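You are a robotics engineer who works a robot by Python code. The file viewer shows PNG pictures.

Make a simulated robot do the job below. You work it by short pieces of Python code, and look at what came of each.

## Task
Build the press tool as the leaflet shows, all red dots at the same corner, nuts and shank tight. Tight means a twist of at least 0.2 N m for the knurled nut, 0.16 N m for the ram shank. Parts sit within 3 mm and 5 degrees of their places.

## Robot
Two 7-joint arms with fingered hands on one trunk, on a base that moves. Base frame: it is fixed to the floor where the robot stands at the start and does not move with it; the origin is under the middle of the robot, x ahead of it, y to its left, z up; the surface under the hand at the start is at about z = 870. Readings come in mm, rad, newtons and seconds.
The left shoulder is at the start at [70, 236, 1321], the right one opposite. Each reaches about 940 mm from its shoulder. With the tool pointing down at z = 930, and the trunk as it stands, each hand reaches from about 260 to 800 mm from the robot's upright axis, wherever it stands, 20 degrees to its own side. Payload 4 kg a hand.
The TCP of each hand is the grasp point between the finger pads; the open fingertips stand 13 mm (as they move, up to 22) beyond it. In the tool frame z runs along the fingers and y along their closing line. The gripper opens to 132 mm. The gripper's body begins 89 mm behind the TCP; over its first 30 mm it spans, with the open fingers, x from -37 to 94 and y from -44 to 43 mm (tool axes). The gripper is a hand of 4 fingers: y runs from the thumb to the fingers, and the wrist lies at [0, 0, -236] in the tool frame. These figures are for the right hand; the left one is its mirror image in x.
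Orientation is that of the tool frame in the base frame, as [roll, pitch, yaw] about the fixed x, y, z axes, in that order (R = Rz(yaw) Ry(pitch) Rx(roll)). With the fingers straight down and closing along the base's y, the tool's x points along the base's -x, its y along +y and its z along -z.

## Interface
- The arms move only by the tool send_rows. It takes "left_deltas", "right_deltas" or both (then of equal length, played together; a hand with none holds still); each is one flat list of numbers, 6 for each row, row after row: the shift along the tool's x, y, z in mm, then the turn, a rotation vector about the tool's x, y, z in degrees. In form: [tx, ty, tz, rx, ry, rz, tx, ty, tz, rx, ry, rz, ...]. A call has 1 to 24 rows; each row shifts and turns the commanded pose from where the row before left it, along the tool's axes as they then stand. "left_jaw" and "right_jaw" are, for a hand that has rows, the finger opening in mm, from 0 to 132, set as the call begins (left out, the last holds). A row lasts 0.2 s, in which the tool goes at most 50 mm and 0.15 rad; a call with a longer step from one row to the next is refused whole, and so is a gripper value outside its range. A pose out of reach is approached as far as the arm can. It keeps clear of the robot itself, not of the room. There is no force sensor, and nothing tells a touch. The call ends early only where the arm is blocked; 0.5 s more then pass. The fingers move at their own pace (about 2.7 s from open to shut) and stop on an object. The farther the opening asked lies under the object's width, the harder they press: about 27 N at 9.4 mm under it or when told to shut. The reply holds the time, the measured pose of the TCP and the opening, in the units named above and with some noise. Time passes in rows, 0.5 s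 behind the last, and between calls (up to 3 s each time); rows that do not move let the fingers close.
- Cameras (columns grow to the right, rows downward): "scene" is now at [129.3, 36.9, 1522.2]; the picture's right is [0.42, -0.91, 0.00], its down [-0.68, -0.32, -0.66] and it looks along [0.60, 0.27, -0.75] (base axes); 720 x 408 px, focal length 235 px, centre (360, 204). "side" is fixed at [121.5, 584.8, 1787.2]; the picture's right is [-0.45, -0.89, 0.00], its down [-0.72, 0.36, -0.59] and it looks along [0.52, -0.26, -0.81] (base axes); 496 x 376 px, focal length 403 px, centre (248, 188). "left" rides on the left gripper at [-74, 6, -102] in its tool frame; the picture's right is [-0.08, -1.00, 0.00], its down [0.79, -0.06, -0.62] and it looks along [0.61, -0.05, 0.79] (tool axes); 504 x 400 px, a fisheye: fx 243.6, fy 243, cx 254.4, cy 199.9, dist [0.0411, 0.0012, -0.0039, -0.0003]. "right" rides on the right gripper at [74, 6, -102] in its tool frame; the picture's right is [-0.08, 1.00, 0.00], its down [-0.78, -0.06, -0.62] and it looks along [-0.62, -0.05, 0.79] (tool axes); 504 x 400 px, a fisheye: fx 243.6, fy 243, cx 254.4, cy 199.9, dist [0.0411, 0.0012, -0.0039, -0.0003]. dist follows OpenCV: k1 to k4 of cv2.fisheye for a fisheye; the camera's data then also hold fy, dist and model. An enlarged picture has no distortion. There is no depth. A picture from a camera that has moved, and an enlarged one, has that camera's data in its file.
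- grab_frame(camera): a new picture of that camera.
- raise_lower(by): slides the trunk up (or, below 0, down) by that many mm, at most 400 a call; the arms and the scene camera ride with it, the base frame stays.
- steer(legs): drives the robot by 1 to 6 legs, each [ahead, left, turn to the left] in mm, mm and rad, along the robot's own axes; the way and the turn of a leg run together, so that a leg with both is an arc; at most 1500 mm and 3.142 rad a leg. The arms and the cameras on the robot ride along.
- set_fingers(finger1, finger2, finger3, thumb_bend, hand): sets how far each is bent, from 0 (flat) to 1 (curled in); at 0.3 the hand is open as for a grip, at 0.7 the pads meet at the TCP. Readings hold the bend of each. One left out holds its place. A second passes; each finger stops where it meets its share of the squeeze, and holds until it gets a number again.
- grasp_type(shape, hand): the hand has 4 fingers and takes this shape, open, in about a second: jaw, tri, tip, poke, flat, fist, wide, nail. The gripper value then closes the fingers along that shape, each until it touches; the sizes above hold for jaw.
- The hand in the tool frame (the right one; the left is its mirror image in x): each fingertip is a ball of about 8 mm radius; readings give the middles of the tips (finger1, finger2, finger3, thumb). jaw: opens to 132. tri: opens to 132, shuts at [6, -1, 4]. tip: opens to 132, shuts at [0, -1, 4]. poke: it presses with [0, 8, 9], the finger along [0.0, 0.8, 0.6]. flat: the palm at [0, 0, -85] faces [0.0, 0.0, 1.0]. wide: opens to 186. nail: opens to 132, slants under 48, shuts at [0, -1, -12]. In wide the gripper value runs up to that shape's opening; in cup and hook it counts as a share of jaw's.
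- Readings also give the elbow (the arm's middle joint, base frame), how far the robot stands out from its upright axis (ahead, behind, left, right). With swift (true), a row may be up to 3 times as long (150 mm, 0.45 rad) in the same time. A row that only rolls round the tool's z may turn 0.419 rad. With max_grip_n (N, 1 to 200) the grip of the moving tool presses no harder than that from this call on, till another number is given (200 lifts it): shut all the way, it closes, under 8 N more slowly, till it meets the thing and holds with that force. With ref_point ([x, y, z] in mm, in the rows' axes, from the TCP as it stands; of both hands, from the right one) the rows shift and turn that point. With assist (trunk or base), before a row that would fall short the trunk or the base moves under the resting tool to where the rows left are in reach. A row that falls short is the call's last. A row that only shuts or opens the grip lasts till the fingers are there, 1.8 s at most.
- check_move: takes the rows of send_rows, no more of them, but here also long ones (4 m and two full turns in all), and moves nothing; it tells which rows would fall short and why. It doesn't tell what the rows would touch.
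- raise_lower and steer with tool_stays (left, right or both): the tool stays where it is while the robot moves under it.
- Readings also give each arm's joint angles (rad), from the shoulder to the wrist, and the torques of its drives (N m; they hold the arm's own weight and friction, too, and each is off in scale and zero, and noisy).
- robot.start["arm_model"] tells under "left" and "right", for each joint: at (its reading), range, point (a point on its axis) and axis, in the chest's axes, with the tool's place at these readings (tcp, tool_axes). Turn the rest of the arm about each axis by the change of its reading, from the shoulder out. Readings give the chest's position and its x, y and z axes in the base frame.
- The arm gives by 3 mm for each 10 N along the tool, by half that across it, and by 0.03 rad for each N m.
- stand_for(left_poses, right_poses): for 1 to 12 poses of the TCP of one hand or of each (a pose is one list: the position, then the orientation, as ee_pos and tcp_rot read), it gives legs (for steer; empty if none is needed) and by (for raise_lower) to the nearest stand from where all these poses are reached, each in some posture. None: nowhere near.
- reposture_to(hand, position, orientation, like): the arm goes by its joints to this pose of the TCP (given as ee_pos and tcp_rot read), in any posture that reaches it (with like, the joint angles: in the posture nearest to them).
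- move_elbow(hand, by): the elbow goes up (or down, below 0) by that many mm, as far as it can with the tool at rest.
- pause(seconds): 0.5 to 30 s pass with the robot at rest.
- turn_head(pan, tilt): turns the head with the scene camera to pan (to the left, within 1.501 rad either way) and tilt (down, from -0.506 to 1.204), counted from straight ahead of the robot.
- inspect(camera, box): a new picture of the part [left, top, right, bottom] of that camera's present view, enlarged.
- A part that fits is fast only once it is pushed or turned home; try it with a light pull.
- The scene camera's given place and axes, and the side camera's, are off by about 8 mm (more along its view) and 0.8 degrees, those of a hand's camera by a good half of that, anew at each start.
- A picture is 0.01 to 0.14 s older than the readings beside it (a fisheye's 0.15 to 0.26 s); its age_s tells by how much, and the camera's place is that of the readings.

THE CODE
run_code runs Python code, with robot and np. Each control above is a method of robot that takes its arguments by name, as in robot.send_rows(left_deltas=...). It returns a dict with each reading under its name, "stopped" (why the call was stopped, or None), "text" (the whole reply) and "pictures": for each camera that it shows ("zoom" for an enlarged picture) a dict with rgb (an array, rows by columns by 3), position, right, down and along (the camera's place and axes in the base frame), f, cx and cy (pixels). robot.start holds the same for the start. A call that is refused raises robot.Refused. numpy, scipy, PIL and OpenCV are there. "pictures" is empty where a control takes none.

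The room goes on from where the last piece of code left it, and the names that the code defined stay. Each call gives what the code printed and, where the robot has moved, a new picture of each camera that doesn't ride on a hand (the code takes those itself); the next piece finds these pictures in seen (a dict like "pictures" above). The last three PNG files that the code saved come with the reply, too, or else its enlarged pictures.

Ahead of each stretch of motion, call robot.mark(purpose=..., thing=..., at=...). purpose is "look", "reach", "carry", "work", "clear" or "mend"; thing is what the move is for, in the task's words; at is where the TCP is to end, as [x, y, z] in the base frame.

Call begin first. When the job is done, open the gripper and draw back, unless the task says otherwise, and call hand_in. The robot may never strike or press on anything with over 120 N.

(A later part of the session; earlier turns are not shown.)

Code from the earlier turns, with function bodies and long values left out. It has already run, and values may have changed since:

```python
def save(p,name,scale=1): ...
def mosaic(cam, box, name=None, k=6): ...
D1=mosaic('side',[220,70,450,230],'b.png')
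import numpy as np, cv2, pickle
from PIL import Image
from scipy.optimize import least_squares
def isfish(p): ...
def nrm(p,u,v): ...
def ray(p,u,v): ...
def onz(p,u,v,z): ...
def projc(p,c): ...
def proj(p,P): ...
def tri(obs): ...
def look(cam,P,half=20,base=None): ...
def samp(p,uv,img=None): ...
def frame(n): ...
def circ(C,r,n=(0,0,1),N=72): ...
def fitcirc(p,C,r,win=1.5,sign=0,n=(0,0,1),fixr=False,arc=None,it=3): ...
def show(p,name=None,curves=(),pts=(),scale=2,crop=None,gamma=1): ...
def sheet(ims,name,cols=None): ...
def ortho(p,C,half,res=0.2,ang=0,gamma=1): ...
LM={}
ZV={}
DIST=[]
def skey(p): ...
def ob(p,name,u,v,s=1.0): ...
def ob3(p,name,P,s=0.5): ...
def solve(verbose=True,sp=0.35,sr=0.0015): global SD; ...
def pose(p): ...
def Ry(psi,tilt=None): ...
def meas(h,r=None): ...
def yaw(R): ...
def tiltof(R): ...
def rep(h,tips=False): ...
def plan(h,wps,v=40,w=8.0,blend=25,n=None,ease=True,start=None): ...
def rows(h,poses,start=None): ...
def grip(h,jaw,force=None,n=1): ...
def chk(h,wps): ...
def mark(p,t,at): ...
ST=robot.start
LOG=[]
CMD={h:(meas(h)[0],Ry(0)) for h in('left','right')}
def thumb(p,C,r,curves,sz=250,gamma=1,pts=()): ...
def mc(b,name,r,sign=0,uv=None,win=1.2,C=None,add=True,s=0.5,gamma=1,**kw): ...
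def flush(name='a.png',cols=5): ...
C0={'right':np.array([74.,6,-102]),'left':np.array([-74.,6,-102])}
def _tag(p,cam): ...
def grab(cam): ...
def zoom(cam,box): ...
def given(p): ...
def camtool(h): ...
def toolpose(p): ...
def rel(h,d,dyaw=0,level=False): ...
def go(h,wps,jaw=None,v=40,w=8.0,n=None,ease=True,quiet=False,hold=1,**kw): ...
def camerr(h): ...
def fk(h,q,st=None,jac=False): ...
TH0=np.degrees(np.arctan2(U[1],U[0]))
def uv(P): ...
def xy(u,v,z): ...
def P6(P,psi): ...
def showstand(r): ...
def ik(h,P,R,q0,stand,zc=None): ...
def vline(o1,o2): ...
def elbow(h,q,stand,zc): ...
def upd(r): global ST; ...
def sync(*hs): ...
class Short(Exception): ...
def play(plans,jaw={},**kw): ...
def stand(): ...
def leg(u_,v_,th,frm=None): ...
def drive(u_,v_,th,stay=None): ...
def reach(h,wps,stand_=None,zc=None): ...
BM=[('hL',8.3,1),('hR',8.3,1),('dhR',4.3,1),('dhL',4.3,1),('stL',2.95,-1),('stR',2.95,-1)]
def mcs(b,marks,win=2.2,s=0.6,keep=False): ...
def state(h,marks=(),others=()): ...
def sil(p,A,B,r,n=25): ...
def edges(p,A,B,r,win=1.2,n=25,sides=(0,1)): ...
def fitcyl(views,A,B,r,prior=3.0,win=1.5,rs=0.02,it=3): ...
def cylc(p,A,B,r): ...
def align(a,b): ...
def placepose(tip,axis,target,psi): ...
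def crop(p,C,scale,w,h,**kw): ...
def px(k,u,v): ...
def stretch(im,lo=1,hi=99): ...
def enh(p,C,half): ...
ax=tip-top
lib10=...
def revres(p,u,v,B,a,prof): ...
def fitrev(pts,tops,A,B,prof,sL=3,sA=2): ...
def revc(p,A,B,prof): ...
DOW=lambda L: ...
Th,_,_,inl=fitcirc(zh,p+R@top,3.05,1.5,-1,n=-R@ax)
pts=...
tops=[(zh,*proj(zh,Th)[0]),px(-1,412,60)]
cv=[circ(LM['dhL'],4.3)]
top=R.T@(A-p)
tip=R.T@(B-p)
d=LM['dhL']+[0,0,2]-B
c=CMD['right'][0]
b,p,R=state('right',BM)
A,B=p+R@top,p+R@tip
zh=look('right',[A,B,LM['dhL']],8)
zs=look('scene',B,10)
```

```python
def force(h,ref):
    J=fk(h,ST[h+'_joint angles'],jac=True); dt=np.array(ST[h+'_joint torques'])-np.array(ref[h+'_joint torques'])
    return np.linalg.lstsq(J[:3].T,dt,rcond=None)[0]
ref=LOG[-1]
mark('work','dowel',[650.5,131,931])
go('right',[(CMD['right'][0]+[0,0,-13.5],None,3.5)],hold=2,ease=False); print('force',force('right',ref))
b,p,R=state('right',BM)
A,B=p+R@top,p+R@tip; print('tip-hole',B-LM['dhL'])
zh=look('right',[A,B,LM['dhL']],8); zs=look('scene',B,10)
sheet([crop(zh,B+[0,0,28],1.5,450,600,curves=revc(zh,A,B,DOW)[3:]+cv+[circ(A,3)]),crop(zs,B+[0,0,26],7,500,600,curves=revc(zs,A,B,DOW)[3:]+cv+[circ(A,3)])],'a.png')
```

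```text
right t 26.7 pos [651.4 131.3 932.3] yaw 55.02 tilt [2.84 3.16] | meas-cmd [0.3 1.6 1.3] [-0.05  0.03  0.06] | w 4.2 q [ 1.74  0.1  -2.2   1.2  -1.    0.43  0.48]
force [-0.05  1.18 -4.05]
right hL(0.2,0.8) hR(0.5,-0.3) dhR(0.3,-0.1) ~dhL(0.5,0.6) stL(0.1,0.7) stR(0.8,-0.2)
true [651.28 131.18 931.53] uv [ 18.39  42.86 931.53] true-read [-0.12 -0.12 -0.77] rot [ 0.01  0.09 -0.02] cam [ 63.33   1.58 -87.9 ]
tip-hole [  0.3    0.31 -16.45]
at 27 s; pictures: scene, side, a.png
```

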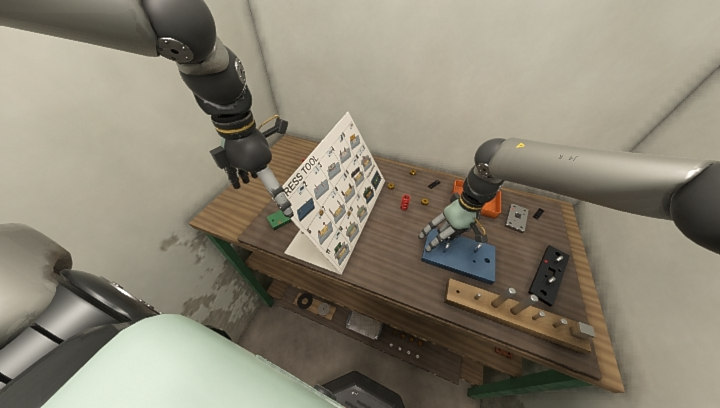

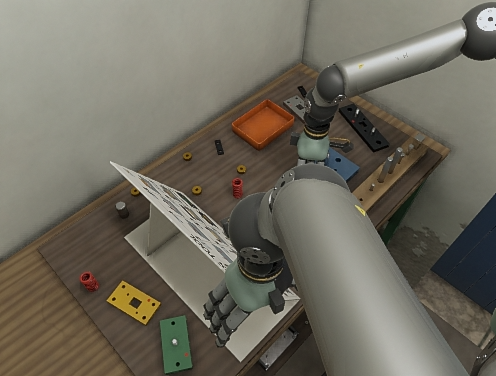

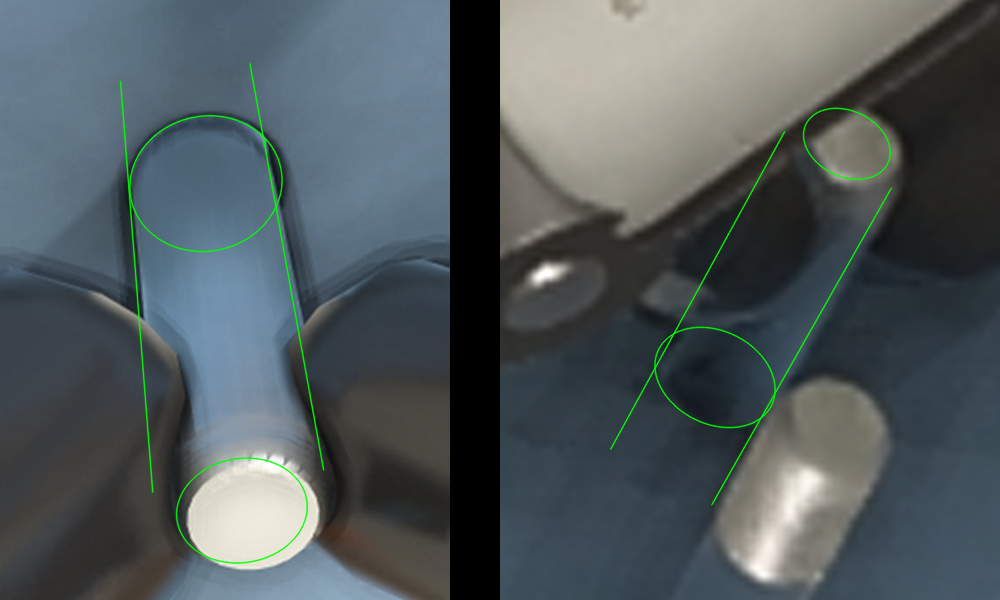

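```python
c,Rc=CMD['right']; pm,Rm=meas('right')
mark('reach','dowel',LM['d2']+[0,0,-4])
Rg=Ry(TH0-90); G=LM['d2']+0.6*Rg[:,1]+[0,0,-4]
sync('right'); c,Rc=CMD['right']
ps=[(c,Rc)]+plan('right',[(c+[0,0,30],None,20),(c+[-20,-20,55],35),([556,28,985],-62),(G+[0,0,30],Rg,25),(G,Rg,14)],w=8.3)
ps+= [ps[-1]]*2; print(len(ps))
play({'right':ps},{'right':24}); rep('right',True); print(uv(ST['right_elbow']))
b,p,R=state('right',BM+[('d2',3.05,-1)])
print('dowel in tool',R.T@(LM['d2']-p))
zf4=zoom('right',[200,140,330,230])
tips=[p+R@np.array(t) for t in ST['right_fingertips']]; o=pose(zf4)[0]
show(zf4,'b.png',curves=[circ(t,8,t-o) for t in (tips[1],tips[3])],pts=[p,LM['d2']],gamma=0.6,crop=(150,250,850,750))
```

```text
25
right t 33.5 pos [540.7  -4.  930.9] yaw -71.83 tilt [-0.12 -0.19] | meas-cmd [-1.12  0.76 -1.65] [-0.12 -0.19  0.02] | w 24.8 q [ 1.7   0.57 -1.99  1.94 -1.21 -0.03  2.87]
  tips [[23.1, 101.7, -12.3], [-0.5, 20.6, 4.9], [-23.1, 102.3, -12.5], [0.5, -22.2, 4.6]] bend [0.01, 0.63, 0.01, 0.63]
[-228.14 -294.39 1347.6 ]
right hR(1.3,0.5) dhR(1.2,0.6) ~d2(0.4,1.5)
true [540.2   -4.55 930.49] uv [-129.45  -51.5   930.49] true-read [-0.5  -0.55 -0.41] rot [0.01 0.02 0.09] cam [ 63.22   1.6  -87.9 ]
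dowel in tool [-0.69  1.07 -6.16]
at 34 s; pictures: scene, side, b.png
```

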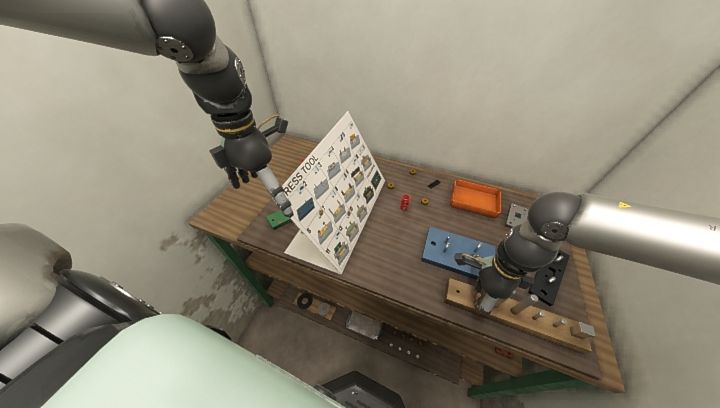

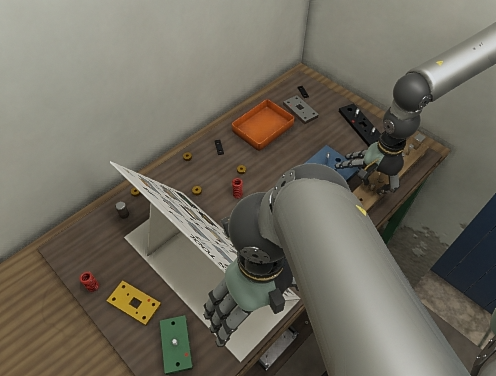

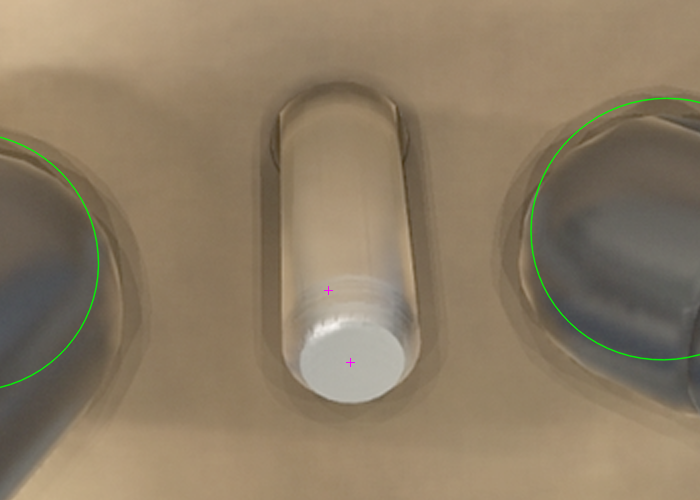

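```python
grip('right',0,15,n=1)
zf4=zoom('right',[200,140,330,230]); p,R=toolpose(zf4)
show(zf4,'b.png',pts=[p,LM['d2']],gamma=0.6,crop=(150,250,850,750))
```

```text
right t 35.2 pos [540.9  -3.9 930.7] yaw -71.83 tilt [-0.12 -0.19] | meas-cmd [-0.92  0.86 -1.85] [-0.12 -0.19  0.02] | w 5.4 q [ 1.7   0.57 -1.99  1.94 -1.21 -0.03  2.87]
  tips [[23.3, 94.0, -4.5], [-0.2, 9.9, 3.5], [-23.4, 93.8, -4.7], [-0.1, -10.0, 2.9]] bend [0.1, 0.69, 0.1, 0.69]
at 35 s; pictures: scene, side, b.png
```

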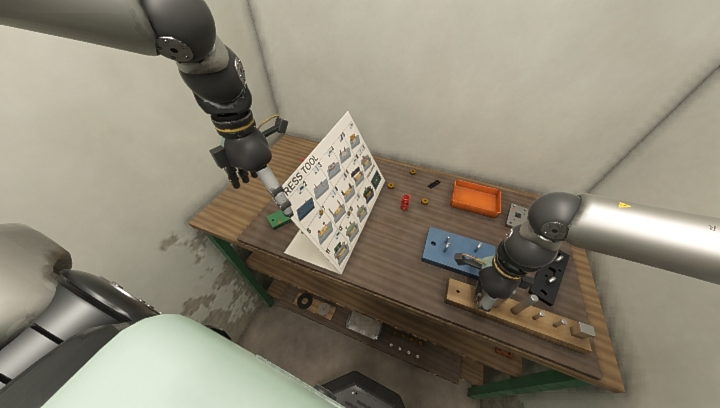

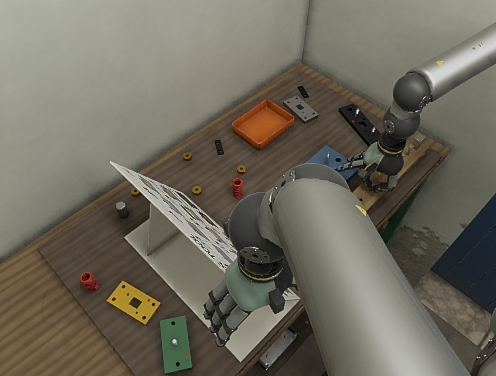

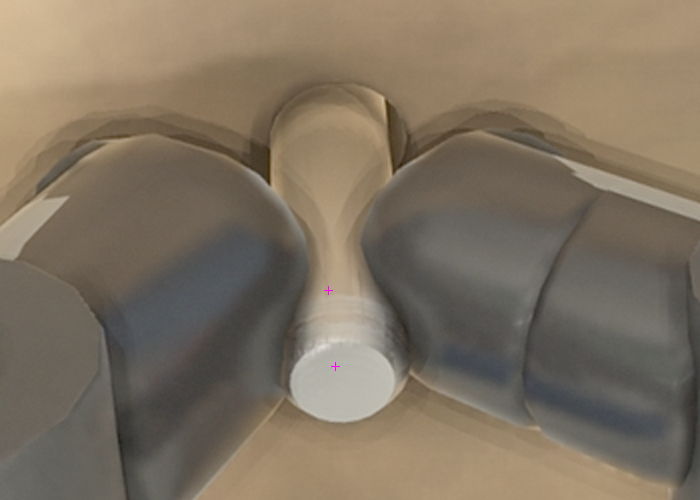

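```python
mark('carry','dowel',LM['dhR']+[0,0,27])
sync('right'); c=CMD['right'][0]
top=np.array([-1.2,0.3,-6.8]); tip=np.array([-0.7,-0.5,40.7])
P1,R1=placepose(tip,tip-top,LM['dhR']+[0,0,7],55)
go('right',[(c+[0,0,30],None,12),(c+[8,5,54],None,20),([600,22,988],-25),(P1+[0,0,30],R1),(P1,R1,14)],hold=2,w=8.5)
b,p,R=state('right',BM,[('scene',BM+[('p1',6.7,-1),('p2',6.7,-1)])])
A,B=p+R@top,p+R@tip; print('tip-hole',B-LM['dhR']); cv=[circ(LM['dhR'],4.3)]
zh=look('right',[A,B,LM['dhR']],8); zs=look('scene',B,10)
sheet([crop(enh(zh,B,8),B+[0,0,3],2.5,450,700,curves=cv,pts=[B]),crop(enh(zs,B,8),B+[0,0,18],6,500,700,curves=cv,pts=[A,B])],'a.png')
```

```text
right t 40.7 pos [644.   35.7 955.4] yaw 55.10 tilt [0.86 0.63] | meas-cmd [-0.34 -1.5   1.33] [-0.19  0.18  0.1 ] | w 2.9 q [ 1.85  0.35 -2.2   1.53 -1.03  0.29  0.48]
right ~hL(0.7,-0.1) hR(0.6,0.3) ~dhR(0.2,0.4) ~dhL(-1.7,1.4) ~stL(0.1,-2.3) ~stR(1.4,-0.1)
scene hL(0.0,-0.2) hR(0.1,-0.1) ~dhR(0.2,-0.3) ~dhL(1.0,-0.6) stL(0.1,-0.1) ~stR(-0.3,3.7) p1(0.2,-0.1) p2(0.1,-0.1)
true [643.67  35.56 955.22] uv [-18.63 -45.63 955.22] true-read [-0.33 -0.14 -0.18] rot [0.09 0.05 0.21] cam [ 63.21   1.65 -87.91]
tip-hole [-0.88 -1.82  8.07]
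at 41 s; pictures: scene, side, a.png
```

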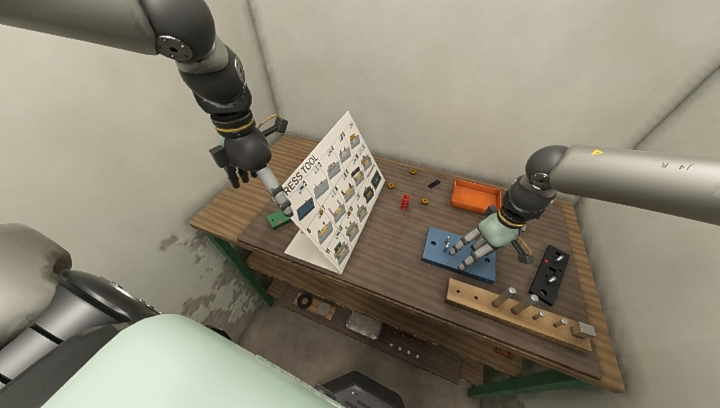

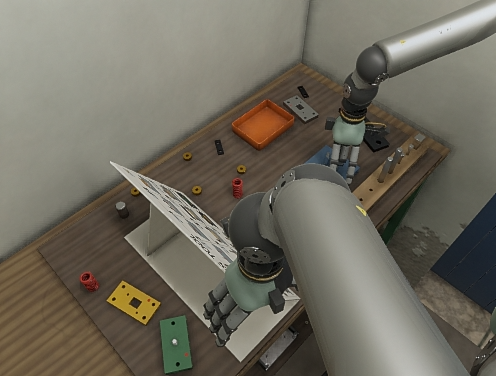

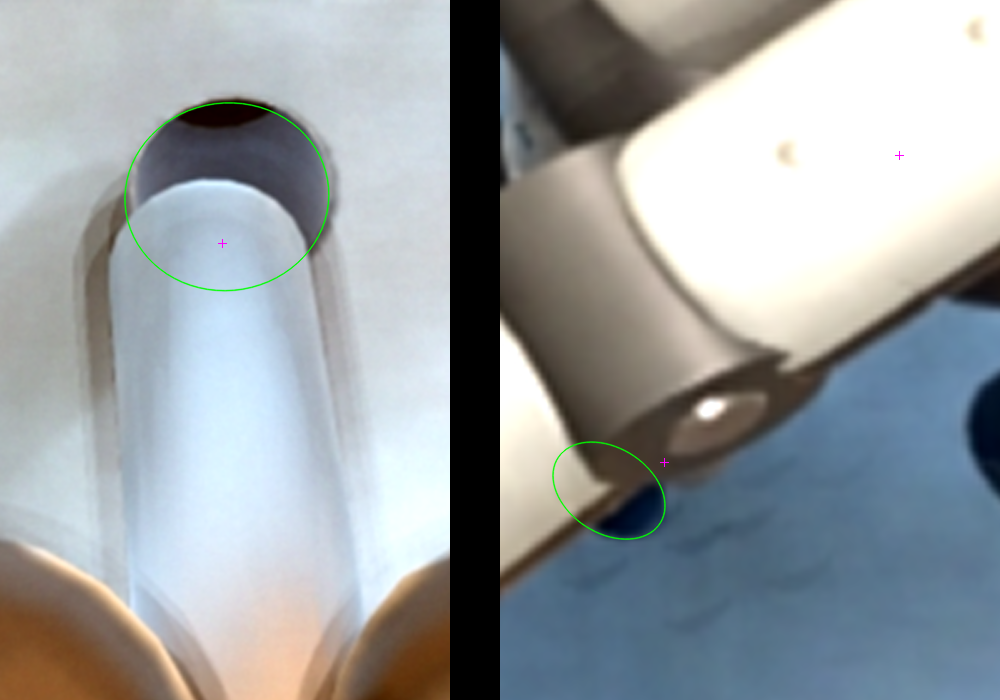

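```python
pts=[px(-2,*q) for q in [(111,270),(120,230),(140,205),(175,185),(212,179),(250,185),(285,208),(305,245),(313,290),(120,450),(340,450),(131,600),(360,605)]]
Ch,rh,e,inl=fitcirc(zh,LM['dhR']+[.2,.2,0],4.3,0.8,1,fixr=True,arc=(55+180-100,55+180+100)); print('hole',Ch-LM['dhR'],inl); ob3(zh,'dhR',Ch,0.8); solve(False); p,R=toolpose(zh)
Th,rt,_,inl=fitcirc(zh,p+R@top,3.05,2.5,-1); print(inl,rt,R.T@(Th-p))
DOW=lambda L:[(0,2.5),(.4,3.0),(2,3.87),(L-2,3.87),(L-.4,3.0),(L,2.5)]
A,B=fitrev(pts,[(zh,*proj(zh,Th)[0])],Th,Th+R@(tip-top),DOW,sL=0.3,sA=0.7)
print(R.T@(A-p),R.T@(B-p),'tip-hole',B-LM['dhR'],'lean',np.degrees((A-B)[:2]/47))
cv=[circ(LM['dhR'],4.3)]
show(zh,'a.png',curves=revc(zh,A,B,DOW)[2:]+cv+[circ(A,3.05,A-B)],gamma=0.8,scale=1.8)
```

```text
hole [-0.29  0.04  0.  ] 0.9428571428571428
0.8888888888888888 2.9573680919945793 [-1.29  0.74 -6.79]
rev L 47.45 res [-0.1  0.4  0.2 -0.2 -0.4  0.   0.3  0.2  0.4  0.9  0.9  0.5 -0.7  0.5 -0.3  0. ] sd [0.24 0.35 0.51 0.16 0.22 0.57]
[-1.11  0.68 -7.03] [-0.52 -1.22 40.38] tip-hole [-0.08 -2.21  7.86] lean [-0.8   0.94]
at 41 s; pictures: a.png
```

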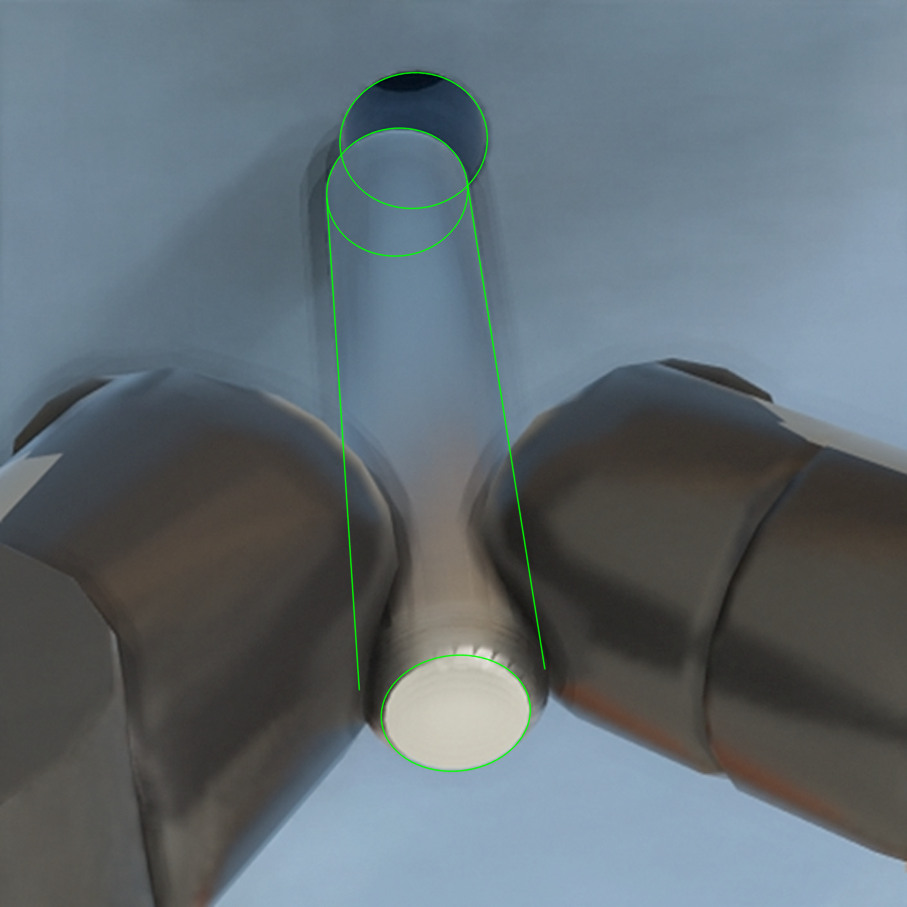

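```python
top=R.T@(A-p); tip=R.T@(B-p)
sync('right'); c=CMD['right'][0]; d=LM['dhR']-B
ps=[(c+[d[0],d[1],-2],CMD['right'][1])]; ps+=[(c+[d[0],d[1],z_],CMD['right'][1]) for z_ in (-5,-7,-9,-11.5,-11.5,-11.5)]
ref=LOG[-1]; play({'right':ps}); rep('right'); print('force',force('right',ref))
b,p,R=state('right',BM)
A,B=p+R@top,p+R@tip; print('tip-hole',B-LM['dhR'])
zh=look('right',[A,B,LM['dhR']],8)
show(zh,'a.png',curves=revc(zh,A,B,DOW)[3:]+cv+[circ(A,3.05,A-B)],gamma=0.8,scale=1.3)
```

```text
right t 42.2 pos [643.2  39.2 943.2] yaw 55.05 tilt [0.94 0.64] | meas-cmd [-0.88  1.29 -0.7 ] [ 0.08  0.01 -0.06] | w 2.9 q [ 1.82  0.34 -2.21  1.51 -1.02  0.28  0.48]
force [0.25 0.08 0.11]
right ~hL(-0.4,-0.8) hR(-1.4,1.4) ~dhR(-1.6,1.6) ~dhL(-0.8,1.6) ~stL(1.2,1.2) ~stR(-1.2,1.1)
true [644.17  38.11 943.48] uv [-17.36 -43.36 943.48] true-read [ 0.97 -1.09  0.28] rot [-0.05  0.08  0.11] cam [ 63.39   1.59 -87.85]
tip-hole [ 0.52  0.14 -3.59]
at 42 s; pictures: scene, side, a.png
```

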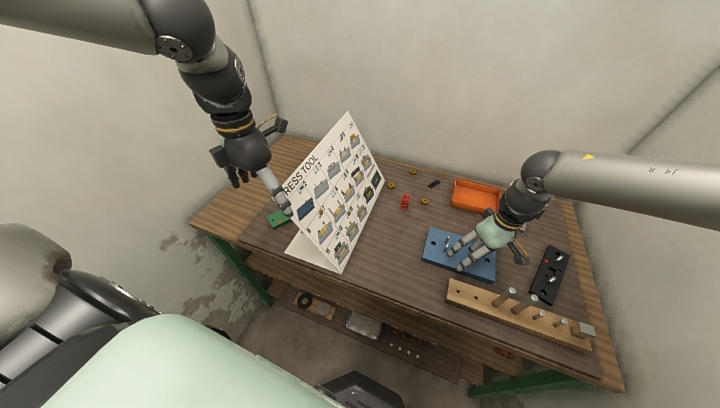

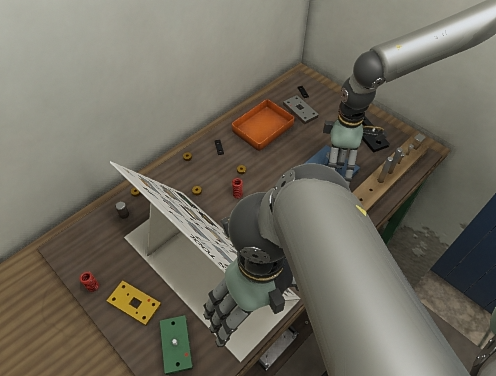

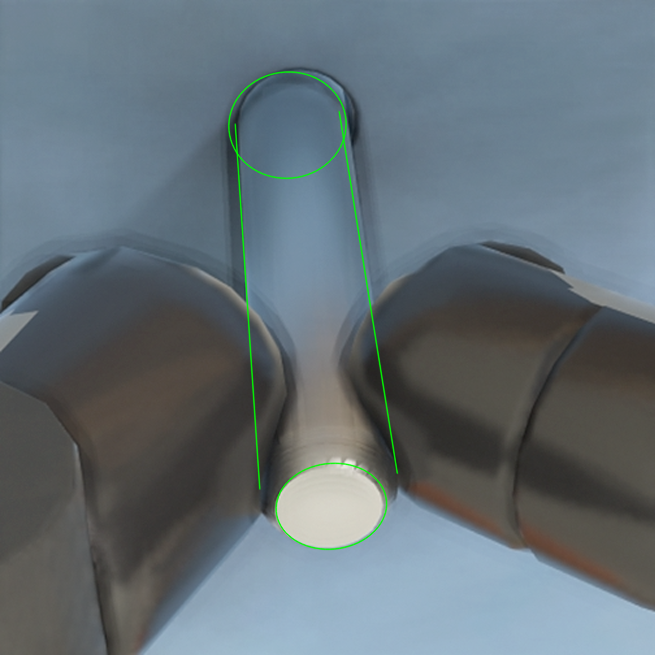

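```python
mark('work','dowel',LM['dhR']+[0,0,24])
ref=LOG[-1]
go('right',[(CMD['right'][0]+[-0.3,0,-14.5],None,4)],hold=1,ease=False); print('force',force('right',ref))
zh=look('right',[A+[0,0,-13],LM['dhR']],8); Th,rt,_,inl=fitcirc(zh,A+[0,0,-12.5],3.05,2.5,-1); p,R=toolpose(zh); print('top in tool',R.T@(Th-p),inl)
for stn,zc in [((-528,60,33),1322),((-528,60,33),1270)]:
    print(stn,zc); reach('right',[(xy(-17,-43,1010),55),(xy(100,-110,1000),TH0),(xy(222,-175,893),TH0-10),(xy(0,0,915),TH0+90),(xy(150,-150,1000),TH0),(xy(275,-250,876),TH0-26),(xy(0,-43,915),TH0)],stn,zc)
    reach('left',[meas('left')],stn,zc)
```

```text
right t 43.7 pos [644.8  39.  929.9] yaw 55.05 tilt [0.94 0.64] | meas-cmd [1.02 1.09 0.5 ] [ 0.08  0.01 -0.06] | w 4.9 q [ 1.79  0.34 -2.21  1.5  -1.    0.26  0.47]
force [ 0.54  1.5  -6.6 ]
top in tool [-1.89  0.59 -8.1 ] 0.9
(-528, 60, 33) 1322
   [ -17.  -43. 1010.] [ 2.13  1.3  -2.21  2.28 -1.41  0.05  0.87] miss 0.0 elbow [ -72. -317. 1368.]
   [ 100. -110. 1000.] [ 2.11  1.34 -2.24  1.83 -1.41  0.08  1.03] miss 0.0 elbow [ -77. -326. 1358.]
   [ 222. -175.  893.] [ 1.73  1.09 -2.31  1.14 -1.04  0.31  0.85] miss 0.0 elbow [ -27. -252. 1329.]
   [  0.   0. 915.] [ 1.73  1.13 -2.09  2.08 -1.2  -0.12 -0.08] miss 0.0 elbow [ -31. -260. 1332.]
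   [ 150. -150. 1000.] [ 1.95  1.34 -2.06  1.58 -1.45  0.08  0.8 ] miss 0.0 elbow [ -73. -322. 1347.]
   [ 275. -250.  876.] [ 1.49  0.91 -2.41  0.56 -0.94  0.69  0.93] miss 0.0 elbow [  -9. -196. 1280.]
   [ -0. -43. 915.] [ 1.87  1.23 -2.27  2.12 -1.17 -0.12  1.4 ] miss 0.0 elbow [ -53. -295. 1342.]
   [-197.  460. 1165.] [-0.99  2.55  1.28  1.88 -1.45  0.46 -2.78] miss 6.9 elbow [-473.  578. 1481.]
(-528, 60, 33) 1270
   [ -17.  -43. 1010.] [ 2.43  1.26 -2.36  2.3  -1.45  0.2   0.89] miss 0.0 elbow [ -82. -319. 1351.]
   [ 100. -110. 1000.] [ 2.44  1.28 -2.48  1.85 -1.45  0.19  1.05] miss 0.0 elbow [ -84. -325. 1342.]
   [ 222. -175.  893.] [ 1.98  1.08 -2.53  1.22 -1.07  0.37  0.9 ] miss 0.0 elbow [ -33. -256. 1317.]
   [  0.   0. 915.] [ 1.98  1.12 -2.23  2.15 -1.24 -0.   -0.03] miss 0.0 elbow [ -38. -264. 1321.]
   [ 150. -150. 1000.] [ 2.37  1.26 -2.47  1.61 -1.45  0.21  0.83] miss 0.0 elbow [ -78. -318. 1340.]
   [ 275. -250.  876.] [ 1.72  0.96 -2.55  0.71 -0.99  0.67  0.95] miss 0.0 elbow [ -12. -213. 1274.]
   [ -0. -43. 915.] [ 2.09  1.25 -2.34  2.18 -1.26 -0.02  1.44] miss 0.0 elbow [ -62. -304. 1315.]
   [-197.  460. 1165.] [-0.86  2.55  1.25  1.86 -1.45  0.57 -2.82] miss 13.3 elbow [-493.  565. 1461.]
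at 44 s; pictures: scene, side, 310_zoom.png
```

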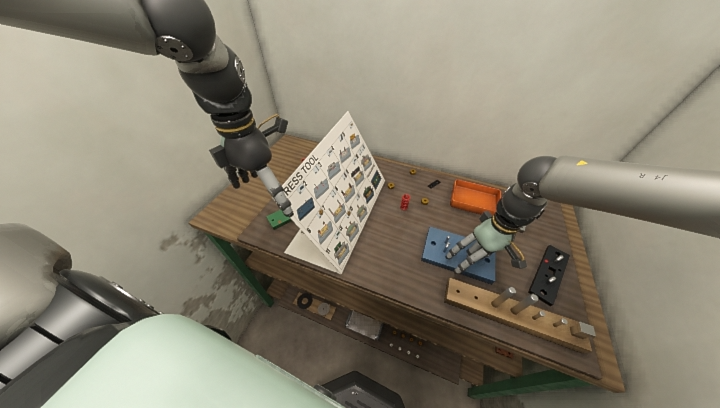

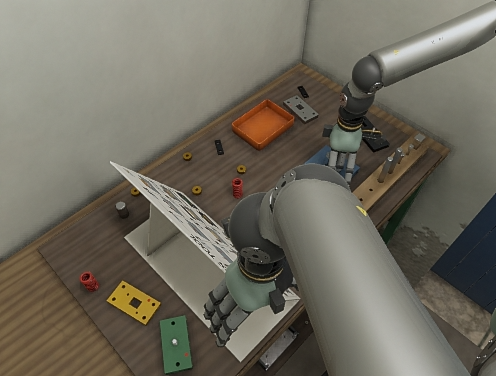

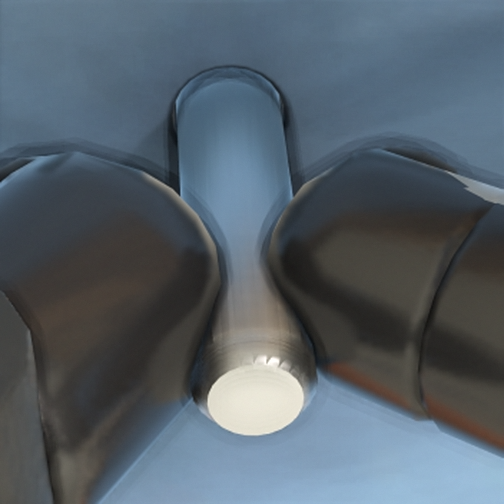

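```python
stn=(-522,100,36)
reach('right',[(xy(60,-70,990),TH0+5),(xy(222,-175,950),TH0-10),(xy(222,-175,893),TH0-10),(xy(0,0,980),TH0+90),(xy(150,-150,980),TH0),(xy(275,-250,876),TH0-26),(xy(0,-43,915),TH0)],stn,1322)
mark('clear','dowel',xy(60,-70,990))
sync('right'); c,Rc=CMD['right']
ps=[(c,Rc)]+plan('right',[(c+[0,0,35],None,18),(c+[10,-3,58],48),(xy(50,-75,990),TH0+8)])
play({'right':ps},{'right':26}); rep('right')
mark('reach','die plate',xy(222,-175,893))
r=drive(*stn,'right'); rep('right'); print(uv(meas('left')[0]))
```

```text
[ 60. -70. 990.] [ 2.43  1.49 -2.55  2.02 -1.45  0.01  1.04] miss 5.6 elbow [ -85. -301. 1339.]
   [ 222. -175.  950.] [ 2.09  1.26 -2.55  1.23 -1.16  0.3   0.76] miss 0.0 elbow [ -40. -245. 1358.]
   [ 222. -175.  893.] [ 1.89  1.22 -2.53  1.19 -0.99  0.33  0.82] miss 0.0 elbow [ -29. -230. 1339.]
   [  0.   0. 980.] [ 2.24  1.34 -2.43  2.25 -1.33 -0.02 -0.1 ] miss 0.0 elbow [ -57. -267. 1363.]
   [ 150. -150.  980.] [ 2.27  1.5  -2.41  1.59 -1.43  0.04  0.7 ] miss 0.0 elbow [ -85. -302. 1331.]
   [ 275. -250.  876.] [ 1.54  1.05 -2.51  0.63 -0.85  0.72  0.95] miss 0.0 elbow [  -4. -177. 1290.]
   [ -0. -43. 915.] [ 1.9   1.49 -2.26  2.17 -1.26 -0.18  1.27] miss 0.0 elbow [ -80. -297. 1319.]
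right t 47.0 pos [719.3  28.8 989. ] yaw 25.93 tilt [0.26 0.19] | meas-cmd [ 1.26 -0.23 -1.  ] [ 0.26  0.19 -0.22] | w 26.0 q [ 1.82  0.28 -2.17  1.2  -1.15  0.42  0.74]
STOPPED: None [('cut short', 'leg 1')]
stand [-535.89  103.5    29.75] [('left', array([-226.5,   70.3,    1.1]), array([-675.,  576., 1568.])), ('right', array([-0.4,  0.3,  0.1]), array([-105., -306., 1357.]))]
right t 52.3 pos [718.9  29.1 989.1] yaw 26.28 tilt [0.39 0.19] | meas-cmd [0. 0. 0.] [0. 0. 0.] | w 26.0 q [ 2.11  1.35 -2.26  1.97 -1.37  0.04  0.97]
[-389.81  597.47 1166.5 ]
at 52 s; pictures: scene, side
```

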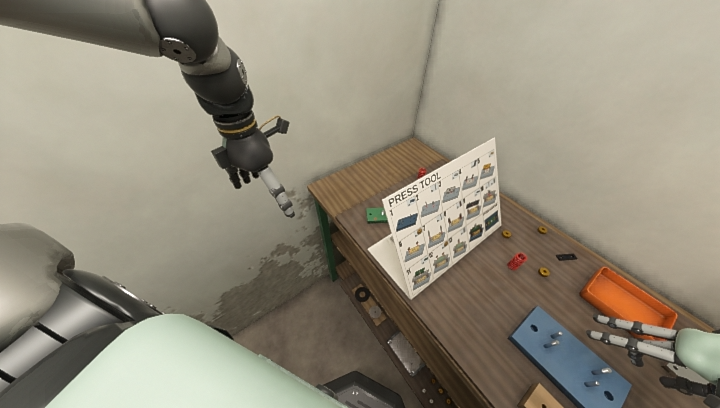

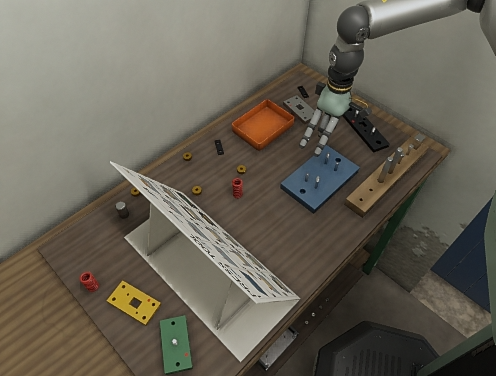

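```python
print({k:v for k,v in ST.items() if k not in('pictures','text') and not k.startswith('left') and 'finger' not in k})
reach('right',[(xy(222,-175,950),TH0-10),(xy(222,-175,893),TH0-10),(xy(0,0,980),TH0+90),(xy(275,-250,876),TH0-26)])
mark('look','die plate',meas('right')[0])
upd(robot.turn_head(pan=-0.62,tilt=0.75))
zd=zoom('side',[280,260,470,376]); save(zd,'a.png',1.5)
```

```text
{'stopped': None, 'time_s': 52.3, 'right_ee_pos': [718.9, 29.1, 989.1], 'right_tcp_rot': [3.134, 0.0, -2.683], 'right_gripper_width': 26.0, 'right_shape': 'tip', 'right_bend': [0.01, 0.63, 0.02, 0.62], 'right_joint angles': [2.108, 1.346, -2.262, 1.97, -1.368, 0.045, 0.97], 'right_joint torques': [13.4, -12.3, 7.7, 2.59, -0.05, 0.21, 0.29], 'right_elbow': [642.4, -238.6, 1356.6], 'trunk travel left (down, up)': [-801.0, 139.0], 'robot x, y, heading': [105.7, 16.1, 0.836], 'stands out': [489.0, 288.0, 562.0, 645.0], 'chest position': [108.7, 16.6, 1323.5], 'chest axes': [[0.6678, 0.7443, -0.0009], [-0.7443, 0.6678, 0.0004], [0.0009, 0.0004, 1.0]], 'head pan, tilt': [0.431, 0.852], 'cut short': 'leg 1', 'short': [('cut short', 'leg 1')]}
   [ 222. -175.  950.] [ 1.85  1.04 -2.36  1.05 -1.15  0.39  0.73] miss 0.0 elbow [ -49. -224. 1354.]
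   [ 222. -175.  893.] [ 1.69  1.01 -2.35  0.99 -1.01  0.4   0.77] miss 0.0 elbow [ -41. -211. 1325.]
   [  0.   0. 980.] [ 2.06  1.15 -2.28  2.13 -1.25  0.03 -0.14] miss 0.0 elbow [ -73. -259. 1381.]
   [ 275. -250.  876.] [ 1.32  0.75 -2.55  0.21 -0.81  0.98  0.97] miss 3.9 elbow [ -30. -138. 1232.]
at 54 s; pictures: scene, side, a.png
```

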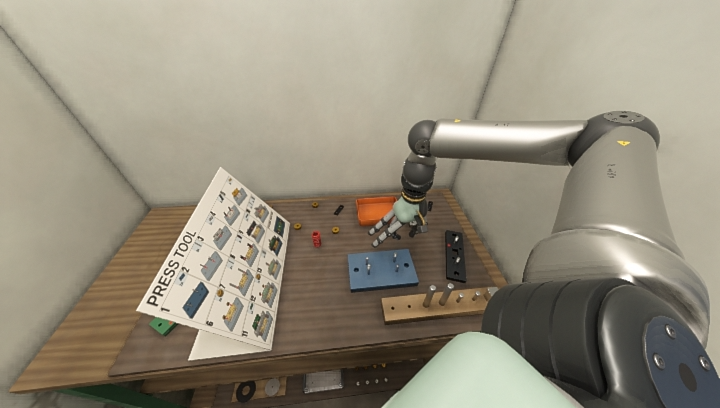

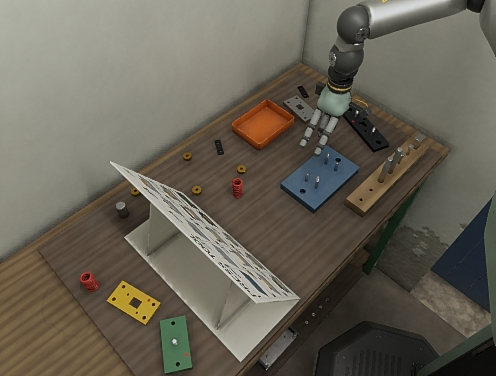

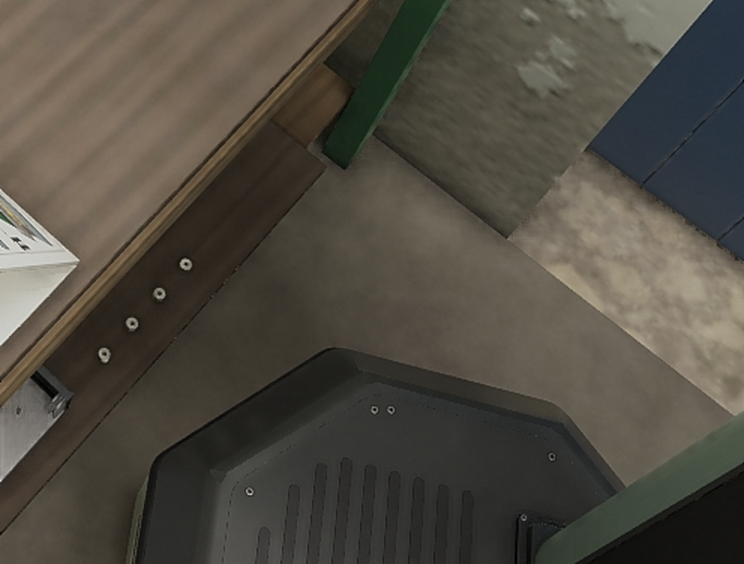

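```python
def omap(p,C,half,res,grid=10,gamma=1):
    im=ortho(p,C,half,res,np.radians(TH0),gamma); hx,hy=(half,half) if np.isscalar(half) else half; c=uv(C); st=grid
    for v_ in np.arange(np.ceil((c[1]-hx)/st)*st,c[1]+hx,st):
        x=int((c[1]+hx-v_)/res); cv2.line(im,(x,0),(x,6),(255,255,0),1); 
        if round(v_)%(2*st)==0: cv2.putText(im,'%d'%v_,(x-12,18),0,0.35,(255,255,0),1)
    for u_ in np.arange(np.ceil((c[0]-hy)/st)*st,c[0]+hy,st):
        y=int((c[0]+hy-u_)/res); cv2.line(im,(0,y),(6,y),(255,255,0),1)
        if round(u_)%(2*st)==0: cv2.putText(im,'%d'%u_,(8,y+4),0,0.35,(255,255,0),1)
    return im
bd=grab('side'); mcs(bd,[('hL',8.3,1),('hR',8.3,1),('stL',2.95,-1),('stR',2.95,-1),('die1',4.25,1),('die2',4.25,1),('die3',4.25,1),('die4',4.25,1),('p1',6.7,-1),('p2',6.7,-1),('khN',8.25,1)])
mcs(grab('scene'),[('hL',8.3,1),('hR',8.3,1),('stL',2.95,-1),('stR',2.95,-1),('p1',6.7,-1),('p2',6.7,-1),('khN',8.25,1),('khF',8.25,1)])
solve(); print([ (n,uv(LM[n])) for n in ['die1','die2','die3','die4']])
zd=look('side',xy(235,-175,897),90)
Image.fromarray(omap(zd,xy(235,-175,ZV['die']),(110,90),0.25)).save('a.png')
print('tray rim',[uv(onz(D1,u_,v_,920)) for u_,v_ in [(283,178),(445,282),(236,442),(74,320)]],'foot',uv(onz(D1,236,487,885)))
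```

```text
side hL(-0.3,0.1) hR(-0.1,-0.2) stL(-0.1,-0.1) stR(0.2,-0.1) die1(-0.4,0.2) die2(-0.5,0.2) ~die3(0.2,0.9) die4(-0.5,0.2) p1(-0.0,-0.7) p2(0.3,-0.7) khN(-0.3,-0.5)
scene hL(-1.1,0.8) hR(-1.0,0.8) stL(-1.1,0.8) stR(-1.0,0.8) p1(-1.1,0.8) p2(-1.0,0.9) khN(-1.2,1.0) ~khF(-1.4,0.8)
cost 63.5 n 464
scene [ 5.5  -8.31  3.59  0.94  1.03  0.4 ] +- [1.33 1.32 1.55 0.17 0.2  0.19]
side [ 1.42 -5.59  4.76  0.33  0.65 -0.16] +- [2.18 1.87 2.77 0.16 0.21 0.2 ]
left [ 0.52  2.36  8.44 -0.16  0.03 -0.12] +- [2.09 2.44 2.65 0.46 0.44 0.44]
right [-3.52 -0.15 17.87 -0.21 -0.24 -0.18] +- [0.26 0.47 0.56 0.08 0.16 0.19]
{'base': (np.float64(906.73), np.float64(0.79)), 'blk': (np.float64(898.85), np.float64(0.91)), 'die': (np.float64(898.29), np.float64(1.05)), 'dow': (np.float64(936.87), np.float64(0.78)), 'grn': (np.float64(902.91), np.float64(2.57)), 'kst': (np.float64(929.55), np.float64(1.4)), 'nut': (np.float64(898.43), np.float64(1.49)), 'pil': (np.float64(1004.87), np.float64(0.96)), 'pun': (np.float64(948.48), np.float64(1.46)), 'rack': (np.float64(913.18), np.float64(1.05)), 'spr': (np.float64(944.21), np.float64(1.6)), 'strip': (np.float64(890.14), np.float64(1.3)), 'stud': (np.float64(951.88), np.float64(0.76)), 'tab': (np.float64(886.55), np.float64(1.25))}
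[('die1', array([ 266.08, -165.29,  898.29])), ('die2', array([ 259.78, -198.88,  898.29])), ('die3', array([ 175.7, -183.6,  898.3])), ('die4', array([ 181.64, -149.98,  898.3 ]))]
tray rim [array([ 306.89, -107.33,  920.  ]), array([ 195.15, -109.29,  920.  ]), array([193.72,  45.43, 920.  ]), array([308.37,  43.96, 920.  ])] foot [194.41  43.27 885.  ]
at 54 s; pictures: a.png
```

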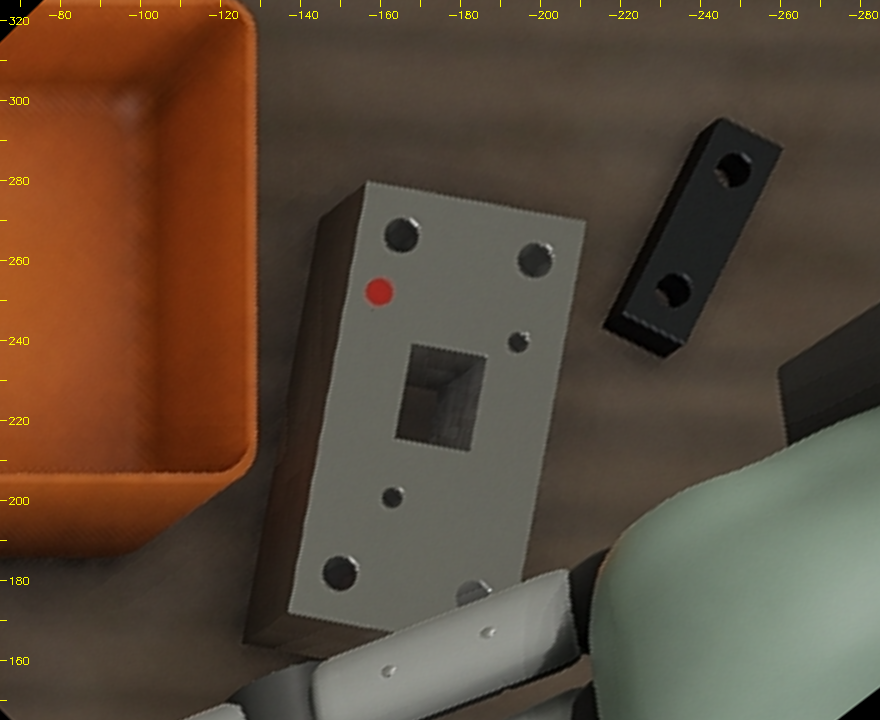

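```python
Dc=np.mean([LM[n] for n in ['die1','die2','die3','die4']],0); e=LM['die1']+LM['die2']-LM['die3']-LM['die4']; psi=np.degrees(np.arctan2(e[1],e[0]))-90; print(Dc,psi)
reach('right',[(Dc+[0,0,45],psi),(Dc,psi)])
mark('reach','die plate',Dc)
upd(robot.grasp_type(shape='jaw',hand='right')); sync('right')
go('right',[(Dc+[-25,5,75],psi+15),(Dc+[0,0,42],psi,20)],jaw=126,hold=2,max_grip_n=200)
DM=[(n,4.4,1) for n in ['die1','die2','die3','die4']]+[('diep1',2.7,1),('diep2',2.7,1),('diedot',3.5,0),('s2a',4.4,1),('s2b',4.4,1)]
b=grab('right'); mcs(b,DM+BM+[('khF',8.25,1)],win=2.5,keep=True); flush('b.png',8)
show(b,'a.png',pts=[LM[n] for n in LM],scale=1.6)
```

```text
[911.32 -12.24 898.29] -82.1360228874656
   [ 221. -174.  943.] [ 1.7   1.08 -2.09  1.   -1.25  0.27  2.22] miss 0.0 elbow [ -50. -229. 1331.]
   [ 221. -174.  898.] [ 1.59  1.05 -2.09  0.96 -1.15  0.29  2.24] miss 0.0 elbow [ -45. -219. 1310.]
right t 58.6 pos [911.1 -11.8 940.9] yaw -82.14 tilt [-0.1  -0.11] | meas-cmd [-0.22  0.44  0.61] [-0.1  -0.11 -0.  ] | w 124.9 q [ 1.74  1.09 -2.17  1.05 -1.21  0.28  2.26]
  tips [[23.3, 71.4, 5.6], [0.0, 71.9, 4.5], [-22.6, 71.5, 4.9], [0.1, -72.6, 3.7]] bend [0.32, 0.32, 0.32, 0.32]
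right die1(0.9,0.0) die2(0.9,0.0) die3(-0.0,0.3) die4(0.2,0.4) diep1(-0.0,0.2) diep2(0.0,0.2) diedot(0.4,0.1) s2a(0.3,-0.2) s2b(0.3,0.0) khF(0.4,0.2)
at 59 s; pictures: scene, side, b.png, a.png
```

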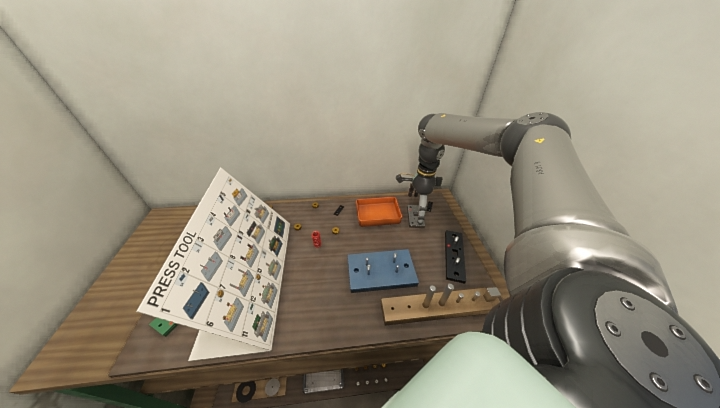

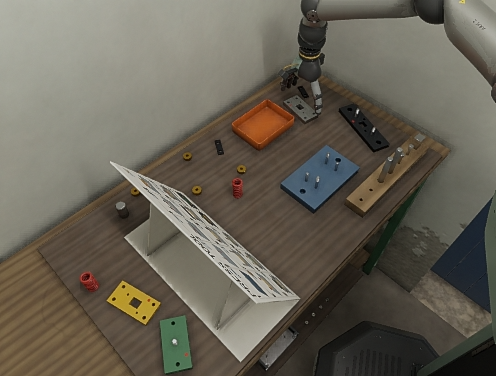

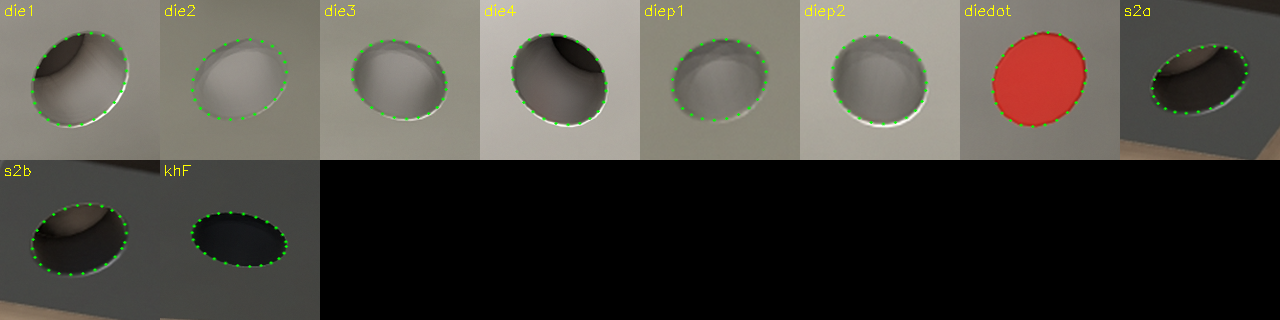

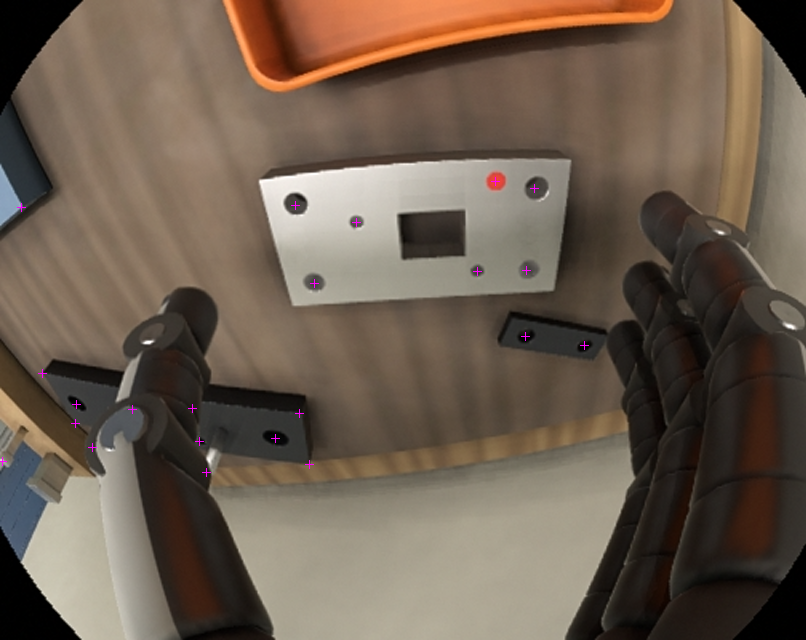

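```python
DIST.append(('hL','hR',156.2,0.15)); solve(False); p,R=toolpose(b); print(p-meas('right')[0],ZV['die'],ZV['tab'],ZV['strip'])
def planar(names,i0,i1):
    "centre and yaw of a level part from its marks"
    C=np.mean([LM[n] for n in i0+i1],0); e=np.mean([LM[n] for n in i1],0)-np.mean([LM[n] for n in i0],0); e[2]=0; e/=np.linalg.norm(e)
    Q=np.stack([np.cross(e,[0,0,1]),e,[0,0,1]],1); return C,Q,{n:Q.T@(LM[n]-C) for n in names}
Dc,Dq,DT=planar([m[0] for m in DM[:7]],['die3','die4'],['die1','die2']); print(Dc,DT)
zq=look('right',[Dc+Dq@[x_,y_,0] for x_ in(-28,28) for y_ in (-55,55)],5)
print([Dq.T@(onz(b,u_/1.6,v_/1.6,Dc[2])-Dc) for u_,v_ in [(260,179),(571,158),(554,291),(293,305)]])
psi=np.degrees(np.arctan2(Dq[1,1],Dq[0,1]))-90; print(psi,yaw(R))
sync('right'); c=CMD['right'][0]; G=Dc+0.4*Dq[:,1]; G[2]=ZV['die']+0.7; d=G-p
ref=LOG[-1]
go('right',[(c+[d[0],d[1],-15],psi,15),(c+d,psi,10)],hold=1); print('force',force('right',ref))
b,p,R=state('right',DM)
print('die in tool',R.T@(np.mean([LM[n] for n in ['die1','die2','die3','die4']],0)-p))
show(b,'a.png',scale=1.6,gamma=0.7,crop=(0,120,806,480))
```

```text
[ 0.17 -0.14 -0.15] 898.3304143630584 886.1869331177772 890.3161028998543
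[911.87 -12.13 898.33] {'die1': array([-17.06,  43.17,  -0.01]), 'die2': array([17.06, 43.11, -0.01]), 'die3': array([ 17.06, -43.09,   0.01]), 'die4': array([-17.06, -43.19,   0.01]), 'diep1': array([16.51, 22.12,  0.01]), 'diep2': array([ -7.55, -22.06,   0.01]), 'diedot': array([-20.05,  28.14,   0.  ])}
[array([-28.38, -54.42,   0.  ]), array([-28.7 ,  54.86,   0.  ]), array([27.84, 55.32,  0.  ]), array([ 27.25, -54.87,   0.  ])]
-82.3326922186647 -82.05198556638635
right t 60.2 pos [913.1 -13.  898.1] yaw -82.20 tilt [-0.16 -0.11] | meas-cmd [ 1.   -1.07 -1.08] [-0.16 -0.11  0.14] | w 124.9 q [ 1.62  1.06 -2.15  1.   -1.12  0.3   2.27]
force [-0.73 -2.78  1.89]
right die1(0.2,-0.3) die2(0.2,0.0) die3(1.2,0.0) die4(1.3,-0.3) diep1(0.5,0.0) diep2(1.0,-0.3) diedot(0.5,-0.4) s2a(-0.2,0.6) s2b(0.2,0.5)
true [912.63 -12.49 898.82] uv [ 221.96 -175.09  898.82] true-read [-0.47  0.51  0.72] rot [ 0.19 -0.02  0.21] cam [ 63.45   1.48 -87.84]
die in tool [ 0.09 -0.46  0.81]
at 60 s; pictures: scene, side, a.png
```

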